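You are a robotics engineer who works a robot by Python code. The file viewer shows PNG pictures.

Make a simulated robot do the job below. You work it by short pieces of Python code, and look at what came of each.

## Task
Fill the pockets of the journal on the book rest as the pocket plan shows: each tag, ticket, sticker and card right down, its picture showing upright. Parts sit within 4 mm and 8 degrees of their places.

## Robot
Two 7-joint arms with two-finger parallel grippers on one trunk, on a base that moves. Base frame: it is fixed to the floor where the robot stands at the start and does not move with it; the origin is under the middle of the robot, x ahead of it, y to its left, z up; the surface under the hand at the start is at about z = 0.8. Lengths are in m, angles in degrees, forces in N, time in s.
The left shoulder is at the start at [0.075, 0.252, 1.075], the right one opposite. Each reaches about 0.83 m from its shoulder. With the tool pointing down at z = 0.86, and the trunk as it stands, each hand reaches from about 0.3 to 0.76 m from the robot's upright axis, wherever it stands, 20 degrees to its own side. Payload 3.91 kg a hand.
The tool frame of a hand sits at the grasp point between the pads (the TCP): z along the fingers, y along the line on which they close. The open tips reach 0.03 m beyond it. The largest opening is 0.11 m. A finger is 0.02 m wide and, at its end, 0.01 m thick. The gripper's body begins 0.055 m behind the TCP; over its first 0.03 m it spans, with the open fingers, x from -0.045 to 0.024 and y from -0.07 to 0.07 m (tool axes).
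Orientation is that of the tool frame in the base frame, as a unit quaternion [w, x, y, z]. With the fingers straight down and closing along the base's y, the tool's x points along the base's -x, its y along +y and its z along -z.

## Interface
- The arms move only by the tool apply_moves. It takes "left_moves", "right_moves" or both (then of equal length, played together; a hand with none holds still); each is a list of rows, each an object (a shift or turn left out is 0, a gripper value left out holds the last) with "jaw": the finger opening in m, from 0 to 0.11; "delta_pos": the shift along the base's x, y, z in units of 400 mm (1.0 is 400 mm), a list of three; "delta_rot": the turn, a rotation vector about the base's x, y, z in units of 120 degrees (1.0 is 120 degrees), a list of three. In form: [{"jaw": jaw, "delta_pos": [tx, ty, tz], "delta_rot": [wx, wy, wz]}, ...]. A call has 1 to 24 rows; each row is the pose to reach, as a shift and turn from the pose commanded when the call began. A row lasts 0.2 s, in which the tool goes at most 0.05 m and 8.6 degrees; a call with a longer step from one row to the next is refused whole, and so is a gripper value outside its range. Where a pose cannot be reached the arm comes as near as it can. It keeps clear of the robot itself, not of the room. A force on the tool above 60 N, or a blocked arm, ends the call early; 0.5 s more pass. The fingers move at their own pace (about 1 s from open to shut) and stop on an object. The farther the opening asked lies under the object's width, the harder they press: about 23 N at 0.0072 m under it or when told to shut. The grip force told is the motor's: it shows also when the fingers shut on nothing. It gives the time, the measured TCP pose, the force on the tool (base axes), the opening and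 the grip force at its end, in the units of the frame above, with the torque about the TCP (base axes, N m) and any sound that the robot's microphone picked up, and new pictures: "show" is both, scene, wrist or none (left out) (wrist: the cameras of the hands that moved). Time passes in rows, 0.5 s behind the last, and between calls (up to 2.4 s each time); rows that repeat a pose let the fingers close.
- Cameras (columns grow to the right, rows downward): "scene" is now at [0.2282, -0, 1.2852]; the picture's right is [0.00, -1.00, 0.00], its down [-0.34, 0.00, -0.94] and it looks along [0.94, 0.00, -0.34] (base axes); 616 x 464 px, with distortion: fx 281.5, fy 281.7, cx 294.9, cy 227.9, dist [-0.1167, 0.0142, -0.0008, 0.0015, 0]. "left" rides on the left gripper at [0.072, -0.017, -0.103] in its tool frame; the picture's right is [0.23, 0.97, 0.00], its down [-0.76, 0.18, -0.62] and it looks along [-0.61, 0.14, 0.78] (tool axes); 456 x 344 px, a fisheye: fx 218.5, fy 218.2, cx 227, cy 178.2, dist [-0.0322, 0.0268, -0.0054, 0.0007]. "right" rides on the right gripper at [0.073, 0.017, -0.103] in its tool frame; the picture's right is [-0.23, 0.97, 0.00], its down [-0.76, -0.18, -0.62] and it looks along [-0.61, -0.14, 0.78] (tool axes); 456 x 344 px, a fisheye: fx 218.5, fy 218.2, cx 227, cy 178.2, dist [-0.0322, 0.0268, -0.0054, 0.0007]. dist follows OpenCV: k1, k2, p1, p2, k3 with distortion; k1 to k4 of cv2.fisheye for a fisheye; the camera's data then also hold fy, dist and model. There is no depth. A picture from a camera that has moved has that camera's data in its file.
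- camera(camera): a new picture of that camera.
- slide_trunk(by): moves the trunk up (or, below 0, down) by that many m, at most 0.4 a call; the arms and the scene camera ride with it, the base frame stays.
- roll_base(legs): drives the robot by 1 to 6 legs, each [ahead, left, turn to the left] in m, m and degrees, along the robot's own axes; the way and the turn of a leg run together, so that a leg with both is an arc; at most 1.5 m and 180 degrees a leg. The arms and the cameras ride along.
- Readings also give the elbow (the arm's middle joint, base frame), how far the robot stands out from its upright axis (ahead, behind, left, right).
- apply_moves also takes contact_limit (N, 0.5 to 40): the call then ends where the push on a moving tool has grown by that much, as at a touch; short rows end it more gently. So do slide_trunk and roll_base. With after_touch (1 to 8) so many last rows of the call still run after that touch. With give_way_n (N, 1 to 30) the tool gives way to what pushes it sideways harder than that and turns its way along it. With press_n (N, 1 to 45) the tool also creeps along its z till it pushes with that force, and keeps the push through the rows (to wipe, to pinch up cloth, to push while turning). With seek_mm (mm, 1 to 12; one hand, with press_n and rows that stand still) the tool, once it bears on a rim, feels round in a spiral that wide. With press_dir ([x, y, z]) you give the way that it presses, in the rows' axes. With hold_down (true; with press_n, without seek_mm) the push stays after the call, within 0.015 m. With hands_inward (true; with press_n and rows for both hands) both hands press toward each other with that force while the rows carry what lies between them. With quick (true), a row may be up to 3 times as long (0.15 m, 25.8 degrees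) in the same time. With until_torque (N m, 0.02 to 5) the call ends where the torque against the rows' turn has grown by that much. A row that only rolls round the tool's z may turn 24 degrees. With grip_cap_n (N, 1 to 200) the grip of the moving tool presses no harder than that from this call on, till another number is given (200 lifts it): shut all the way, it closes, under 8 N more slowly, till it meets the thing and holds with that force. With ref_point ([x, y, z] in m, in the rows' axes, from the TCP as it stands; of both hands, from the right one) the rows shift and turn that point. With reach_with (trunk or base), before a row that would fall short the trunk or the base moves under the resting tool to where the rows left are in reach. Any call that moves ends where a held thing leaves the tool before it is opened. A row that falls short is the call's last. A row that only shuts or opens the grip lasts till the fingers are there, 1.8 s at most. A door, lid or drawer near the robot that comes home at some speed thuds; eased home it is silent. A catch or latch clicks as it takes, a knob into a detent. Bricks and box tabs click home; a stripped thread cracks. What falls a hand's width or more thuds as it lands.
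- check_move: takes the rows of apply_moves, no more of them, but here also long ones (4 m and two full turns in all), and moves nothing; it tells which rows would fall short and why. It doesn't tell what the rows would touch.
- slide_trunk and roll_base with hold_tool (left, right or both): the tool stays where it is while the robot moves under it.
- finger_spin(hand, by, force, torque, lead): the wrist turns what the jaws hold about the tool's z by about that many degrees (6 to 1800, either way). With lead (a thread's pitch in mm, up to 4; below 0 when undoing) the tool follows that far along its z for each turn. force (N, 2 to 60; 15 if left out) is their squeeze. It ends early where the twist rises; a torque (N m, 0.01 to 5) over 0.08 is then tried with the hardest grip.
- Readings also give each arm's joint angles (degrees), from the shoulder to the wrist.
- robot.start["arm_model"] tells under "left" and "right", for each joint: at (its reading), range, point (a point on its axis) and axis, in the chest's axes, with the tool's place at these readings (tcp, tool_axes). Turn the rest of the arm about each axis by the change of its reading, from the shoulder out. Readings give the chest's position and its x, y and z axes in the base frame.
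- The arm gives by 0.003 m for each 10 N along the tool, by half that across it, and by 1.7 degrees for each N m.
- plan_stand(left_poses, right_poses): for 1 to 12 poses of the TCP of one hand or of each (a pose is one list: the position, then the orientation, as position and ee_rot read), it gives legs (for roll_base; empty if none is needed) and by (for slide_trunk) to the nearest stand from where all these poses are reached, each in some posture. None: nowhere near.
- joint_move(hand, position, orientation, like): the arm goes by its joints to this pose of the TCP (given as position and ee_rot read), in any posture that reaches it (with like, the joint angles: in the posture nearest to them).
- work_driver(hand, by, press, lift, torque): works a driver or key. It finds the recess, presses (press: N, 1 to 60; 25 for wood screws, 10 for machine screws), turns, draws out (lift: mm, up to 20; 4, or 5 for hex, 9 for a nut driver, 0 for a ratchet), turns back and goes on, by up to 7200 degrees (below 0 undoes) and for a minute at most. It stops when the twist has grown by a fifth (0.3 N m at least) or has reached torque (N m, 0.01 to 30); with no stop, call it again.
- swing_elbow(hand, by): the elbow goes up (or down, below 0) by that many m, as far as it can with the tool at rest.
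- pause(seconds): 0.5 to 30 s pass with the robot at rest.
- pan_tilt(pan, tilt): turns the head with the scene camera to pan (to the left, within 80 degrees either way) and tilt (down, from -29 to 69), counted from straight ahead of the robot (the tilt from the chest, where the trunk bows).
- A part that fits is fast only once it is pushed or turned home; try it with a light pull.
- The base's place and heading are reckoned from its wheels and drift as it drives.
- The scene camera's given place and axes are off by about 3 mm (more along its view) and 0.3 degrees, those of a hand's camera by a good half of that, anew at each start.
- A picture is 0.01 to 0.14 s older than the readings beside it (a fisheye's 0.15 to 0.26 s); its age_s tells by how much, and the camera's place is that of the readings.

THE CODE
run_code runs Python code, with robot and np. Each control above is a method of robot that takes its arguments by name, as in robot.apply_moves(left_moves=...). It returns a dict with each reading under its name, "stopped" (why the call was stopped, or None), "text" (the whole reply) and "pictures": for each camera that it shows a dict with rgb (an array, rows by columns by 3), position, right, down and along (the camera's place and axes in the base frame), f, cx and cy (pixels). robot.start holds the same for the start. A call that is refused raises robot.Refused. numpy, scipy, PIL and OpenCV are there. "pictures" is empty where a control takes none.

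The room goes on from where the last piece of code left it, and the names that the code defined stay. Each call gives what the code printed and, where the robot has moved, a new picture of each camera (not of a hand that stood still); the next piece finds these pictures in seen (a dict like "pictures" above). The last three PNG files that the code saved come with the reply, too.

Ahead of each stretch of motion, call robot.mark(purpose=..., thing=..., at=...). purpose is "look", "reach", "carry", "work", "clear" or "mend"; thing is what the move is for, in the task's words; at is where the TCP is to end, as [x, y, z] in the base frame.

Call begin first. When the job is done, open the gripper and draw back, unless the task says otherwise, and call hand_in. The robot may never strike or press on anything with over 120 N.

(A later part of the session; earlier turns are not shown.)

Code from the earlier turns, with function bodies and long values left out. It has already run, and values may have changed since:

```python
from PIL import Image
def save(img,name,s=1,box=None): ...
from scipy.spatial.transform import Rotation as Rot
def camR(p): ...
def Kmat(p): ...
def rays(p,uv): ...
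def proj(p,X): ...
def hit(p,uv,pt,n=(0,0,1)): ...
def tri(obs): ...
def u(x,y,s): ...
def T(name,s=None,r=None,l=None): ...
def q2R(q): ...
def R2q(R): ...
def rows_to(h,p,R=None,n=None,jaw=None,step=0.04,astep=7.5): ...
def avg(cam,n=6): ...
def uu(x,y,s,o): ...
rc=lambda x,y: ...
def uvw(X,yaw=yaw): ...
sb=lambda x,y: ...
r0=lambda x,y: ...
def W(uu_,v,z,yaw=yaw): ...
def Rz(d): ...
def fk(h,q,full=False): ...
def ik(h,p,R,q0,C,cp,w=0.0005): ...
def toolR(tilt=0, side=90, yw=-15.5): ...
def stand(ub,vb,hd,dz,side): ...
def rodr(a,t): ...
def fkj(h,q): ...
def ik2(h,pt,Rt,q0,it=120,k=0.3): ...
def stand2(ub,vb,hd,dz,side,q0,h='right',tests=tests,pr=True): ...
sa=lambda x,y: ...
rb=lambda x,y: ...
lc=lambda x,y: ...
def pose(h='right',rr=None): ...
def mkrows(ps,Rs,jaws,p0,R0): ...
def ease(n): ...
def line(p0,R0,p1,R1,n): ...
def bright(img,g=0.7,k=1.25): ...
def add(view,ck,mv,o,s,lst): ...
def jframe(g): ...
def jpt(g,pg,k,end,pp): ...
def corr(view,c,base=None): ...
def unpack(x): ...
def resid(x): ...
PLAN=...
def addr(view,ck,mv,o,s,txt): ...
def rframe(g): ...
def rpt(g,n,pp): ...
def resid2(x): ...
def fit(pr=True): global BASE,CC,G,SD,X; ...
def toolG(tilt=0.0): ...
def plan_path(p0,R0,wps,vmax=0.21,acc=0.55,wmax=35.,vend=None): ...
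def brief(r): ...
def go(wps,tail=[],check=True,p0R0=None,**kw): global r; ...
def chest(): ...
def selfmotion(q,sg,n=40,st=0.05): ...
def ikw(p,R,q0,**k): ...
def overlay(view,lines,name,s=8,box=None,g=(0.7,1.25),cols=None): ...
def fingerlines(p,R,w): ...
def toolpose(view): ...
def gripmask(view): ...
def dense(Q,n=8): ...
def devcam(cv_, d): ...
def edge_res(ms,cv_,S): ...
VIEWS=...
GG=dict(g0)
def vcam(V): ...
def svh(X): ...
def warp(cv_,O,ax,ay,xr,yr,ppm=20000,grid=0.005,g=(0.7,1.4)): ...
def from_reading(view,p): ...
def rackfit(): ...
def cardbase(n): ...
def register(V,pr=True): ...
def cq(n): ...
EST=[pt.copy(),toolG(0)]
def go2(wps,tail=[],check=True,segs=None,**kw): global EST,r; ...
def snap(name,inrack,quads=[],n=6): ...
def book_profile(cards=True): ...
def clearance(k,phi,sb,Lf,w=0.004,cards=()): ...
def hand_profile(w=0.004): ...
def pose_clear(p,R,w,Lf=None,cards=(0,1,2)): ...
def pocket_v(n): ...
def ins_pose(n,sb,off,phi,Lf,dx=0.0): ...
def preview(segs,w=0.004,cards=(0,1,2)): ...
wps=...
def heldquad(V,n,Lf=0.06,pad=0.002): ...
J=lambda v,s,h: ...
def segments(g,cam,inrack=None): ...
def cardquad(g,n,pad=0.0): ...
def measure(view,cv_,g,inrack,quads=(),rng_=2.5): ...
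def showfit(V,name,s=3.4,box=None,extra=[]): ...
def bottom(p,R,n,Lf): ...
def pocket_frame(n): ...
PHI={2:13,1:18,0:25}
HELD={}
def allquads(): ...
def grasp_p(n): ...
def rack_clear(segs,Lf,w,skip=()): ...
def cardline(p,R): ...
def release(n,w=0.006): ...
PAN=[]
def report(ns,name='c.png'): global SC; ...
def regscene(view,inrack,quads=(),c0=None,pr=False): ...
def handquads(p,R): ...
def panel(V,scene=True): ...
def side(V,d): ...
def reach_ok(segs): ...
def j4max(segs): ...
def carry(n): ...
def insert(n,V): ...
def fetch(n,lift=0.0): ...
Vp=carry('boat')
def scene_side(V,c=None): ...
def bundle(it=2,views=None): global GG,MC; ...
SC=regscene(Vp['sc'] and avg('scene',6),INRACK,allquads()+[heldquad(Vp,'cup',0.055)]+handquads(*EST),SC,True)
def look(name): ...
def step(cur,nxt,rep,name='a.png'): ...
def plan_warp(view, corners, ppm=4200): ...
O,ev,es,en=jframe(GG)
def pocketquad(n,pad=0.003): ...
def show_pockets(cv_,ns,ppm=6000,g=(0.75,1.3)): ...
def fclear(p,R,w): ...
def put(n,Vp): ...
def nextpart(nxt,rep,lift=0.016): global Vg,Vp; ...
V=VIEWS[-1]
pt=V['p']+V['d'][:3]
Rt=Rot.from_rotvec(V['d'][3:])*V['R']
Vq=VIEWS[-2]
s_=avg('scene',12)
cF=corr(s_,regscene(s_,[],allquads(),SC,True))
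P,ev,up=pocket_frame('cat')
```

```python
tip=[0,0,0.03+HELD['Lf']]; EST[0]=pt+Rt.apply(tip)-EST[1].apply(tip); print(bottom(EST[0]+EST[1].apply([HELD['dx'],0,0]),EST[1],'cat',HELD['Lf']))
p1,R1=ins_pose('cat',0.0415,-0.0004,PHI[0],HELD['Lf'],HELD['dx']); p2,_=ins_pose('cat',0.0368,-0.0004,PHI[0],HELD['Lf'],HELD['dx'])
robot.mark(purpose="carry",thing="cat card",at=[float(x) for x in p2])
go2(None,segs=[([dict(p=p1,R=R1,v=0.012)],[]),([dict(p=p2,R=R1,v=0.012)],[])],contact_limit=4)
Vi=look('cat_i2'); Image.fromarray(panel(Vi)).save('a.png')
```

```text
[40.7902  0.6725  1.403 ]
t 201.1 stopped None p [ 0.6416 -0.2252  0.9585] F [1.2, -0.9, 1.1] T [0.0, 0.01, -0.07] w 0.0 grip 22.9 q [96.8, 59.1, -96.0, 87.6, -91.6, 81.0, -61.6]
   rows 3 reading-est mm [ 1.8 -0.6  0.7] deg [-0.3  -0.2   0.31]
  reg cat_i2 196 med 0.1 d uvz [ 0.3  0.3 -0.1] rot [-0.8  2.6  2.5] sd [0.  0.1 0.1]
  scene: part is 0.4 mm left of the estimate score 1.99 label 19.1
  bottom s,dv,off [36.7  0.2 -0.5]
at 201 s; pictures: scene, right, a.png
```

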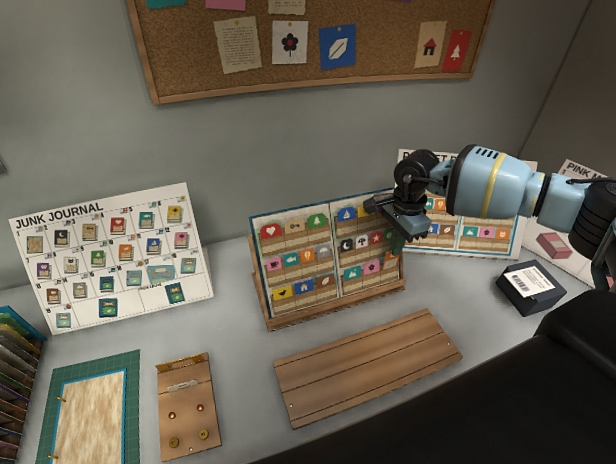

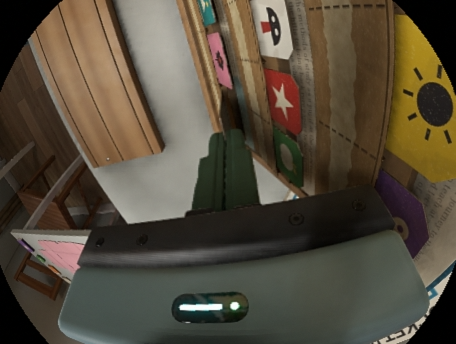

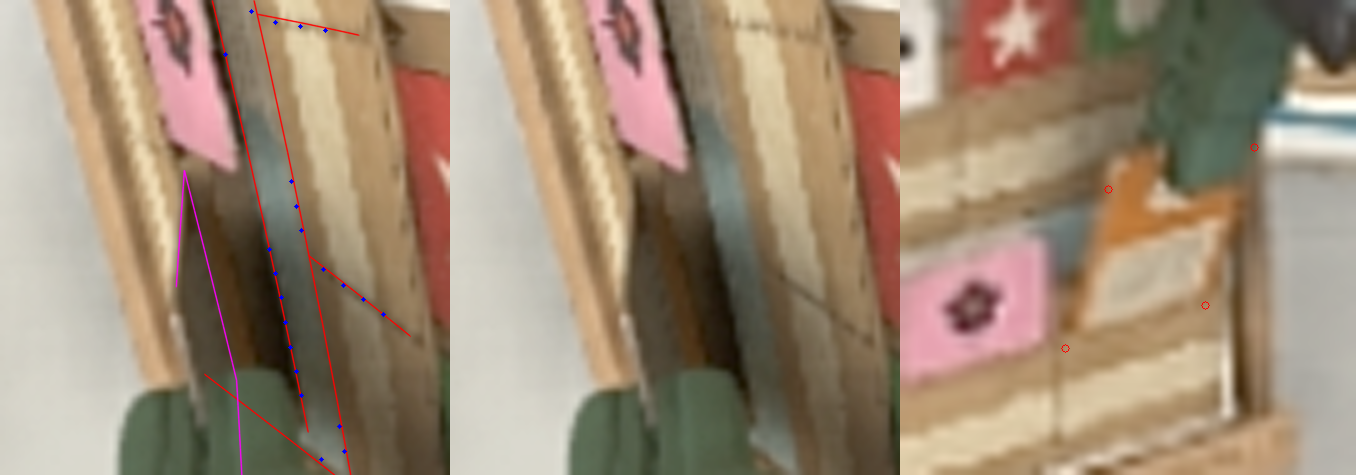

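```python
assert fclear(*EST,0.018)>0.003
O,ev,es,en=jframe(GG); up=-EST[1].apply([0,0,1]); end=W(0.53,-0.12,1.04)
release('cat',0.018)
wps=[dict(p=EST[0]+up*0.016,R=EST[1],rad=0.005,rad2=0.01,v=0.05),dict(p=EST[0]+up*0.022+en*0.045,R=EST[1],rad=0.02,rad2=0.04,v=0.12),dict(p=end,R=toolG(0),jaw=0.08,v=0.15)]
print(preview([(wps,[])],0.018))
robot.mark(purpose="clear",thing="journal, all pockets filled",at=[float(x) for x in end])
go2(wps)
s_=avg('scene',12); cF=corr(s_,regscene(s_,[],allquads(),SC,True))
rowsim=[show_pockets(cF,PLAN[(1,k)]+PLAN[(-1,k)],3100) for k in(2,1,0)]; Wm=max(i.shape[1] for i in rowsim)
Image.fromarray(np.vstack([np.pad(i,((0,4),(0,Wm-i.shape[1]),(0,0))) for i in rowsim])).save('b.png')
Image.fromarray(warp(cF,O+en*0.007,-ev,es,(-0.181,0.181),(-0.012,0.242),4200,None,(0.8,1.2))).save('c.png')
```

```text
t 201.9 stopped None p [ 0.6395 -0.223   0.9577] F [0.4, -0.6, 0.6] T [0.01, -0.02, 0.02] w 0.0181 grip 0.3 q [96.8, 59.1, -96.0, 87.6, -91.7, 80.9, -61.6]
   rows 1 reading-est mm [-0.3  1.6 -0.1] deg [-0.3  -0.2   0.31]
[  7.9  11.4  29.3  50.7  72.4  94.8 116.9 139.  159.9 168.7]
t 204.4 stopped None p [ 0.4798 -0.2592  1.0387] F [-0.2, 0.7, 0.4] T [-0.03, -0.02, 0.0] w 0.0793 grip 0.1 q [101.6, 90.5, -89.7, 116.1, -90.8, 88.7, -64.8]
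   rows 10 reading-est mm [ 1.1 -1.9 -1.3] deg [-0.16  0.02  0.36]
  scene 160 0.1 [ 3.3  0.2  7.5 -2.8  7.8  4.3]
at 204 s; pictures: scene, right, b.png, c.png
```

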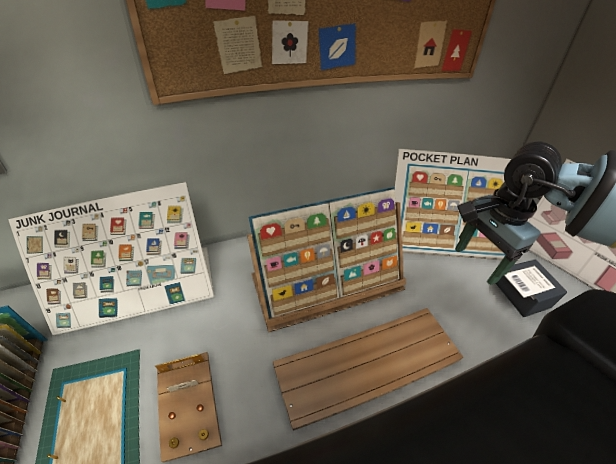

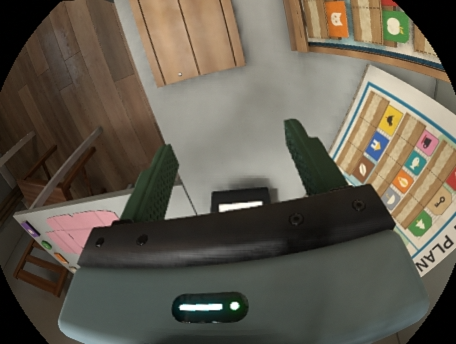

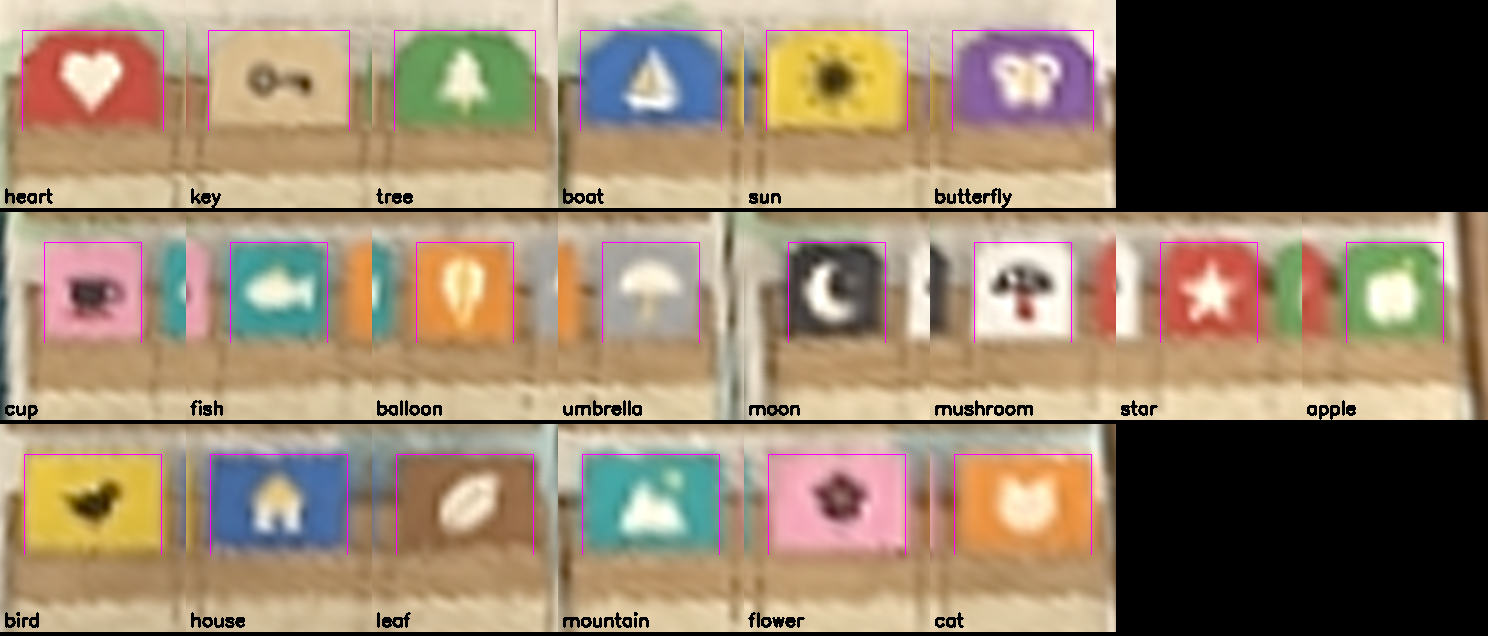

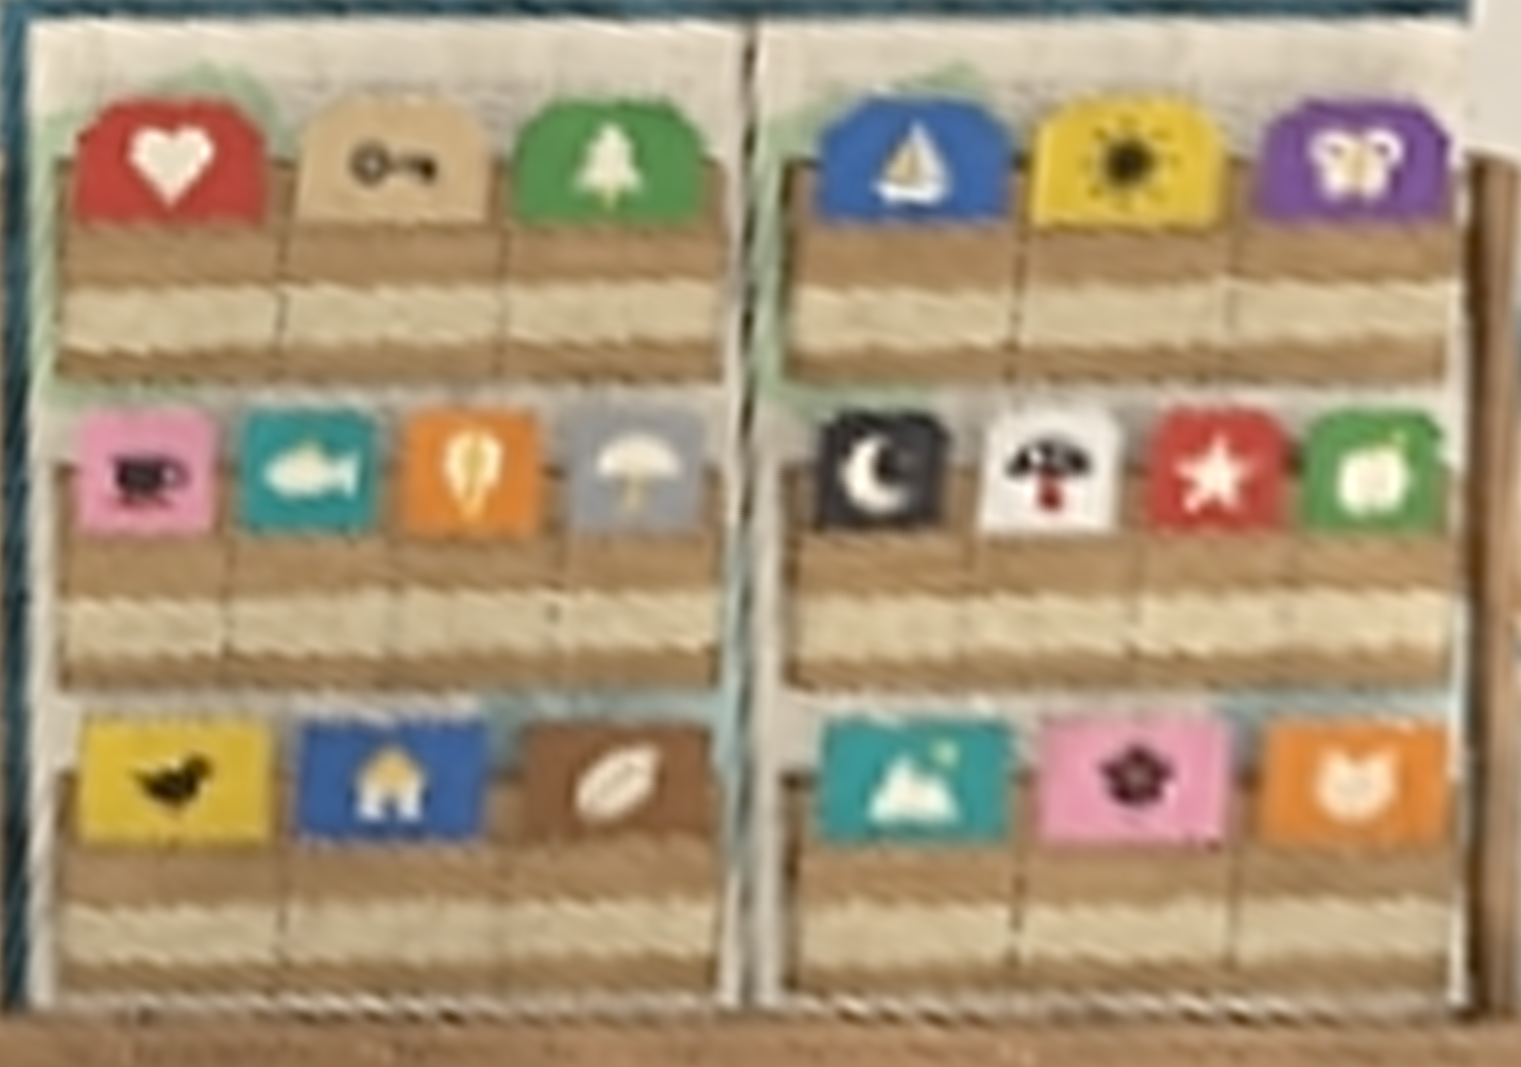

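Request:
hand_in()

```text
Handed in.
```

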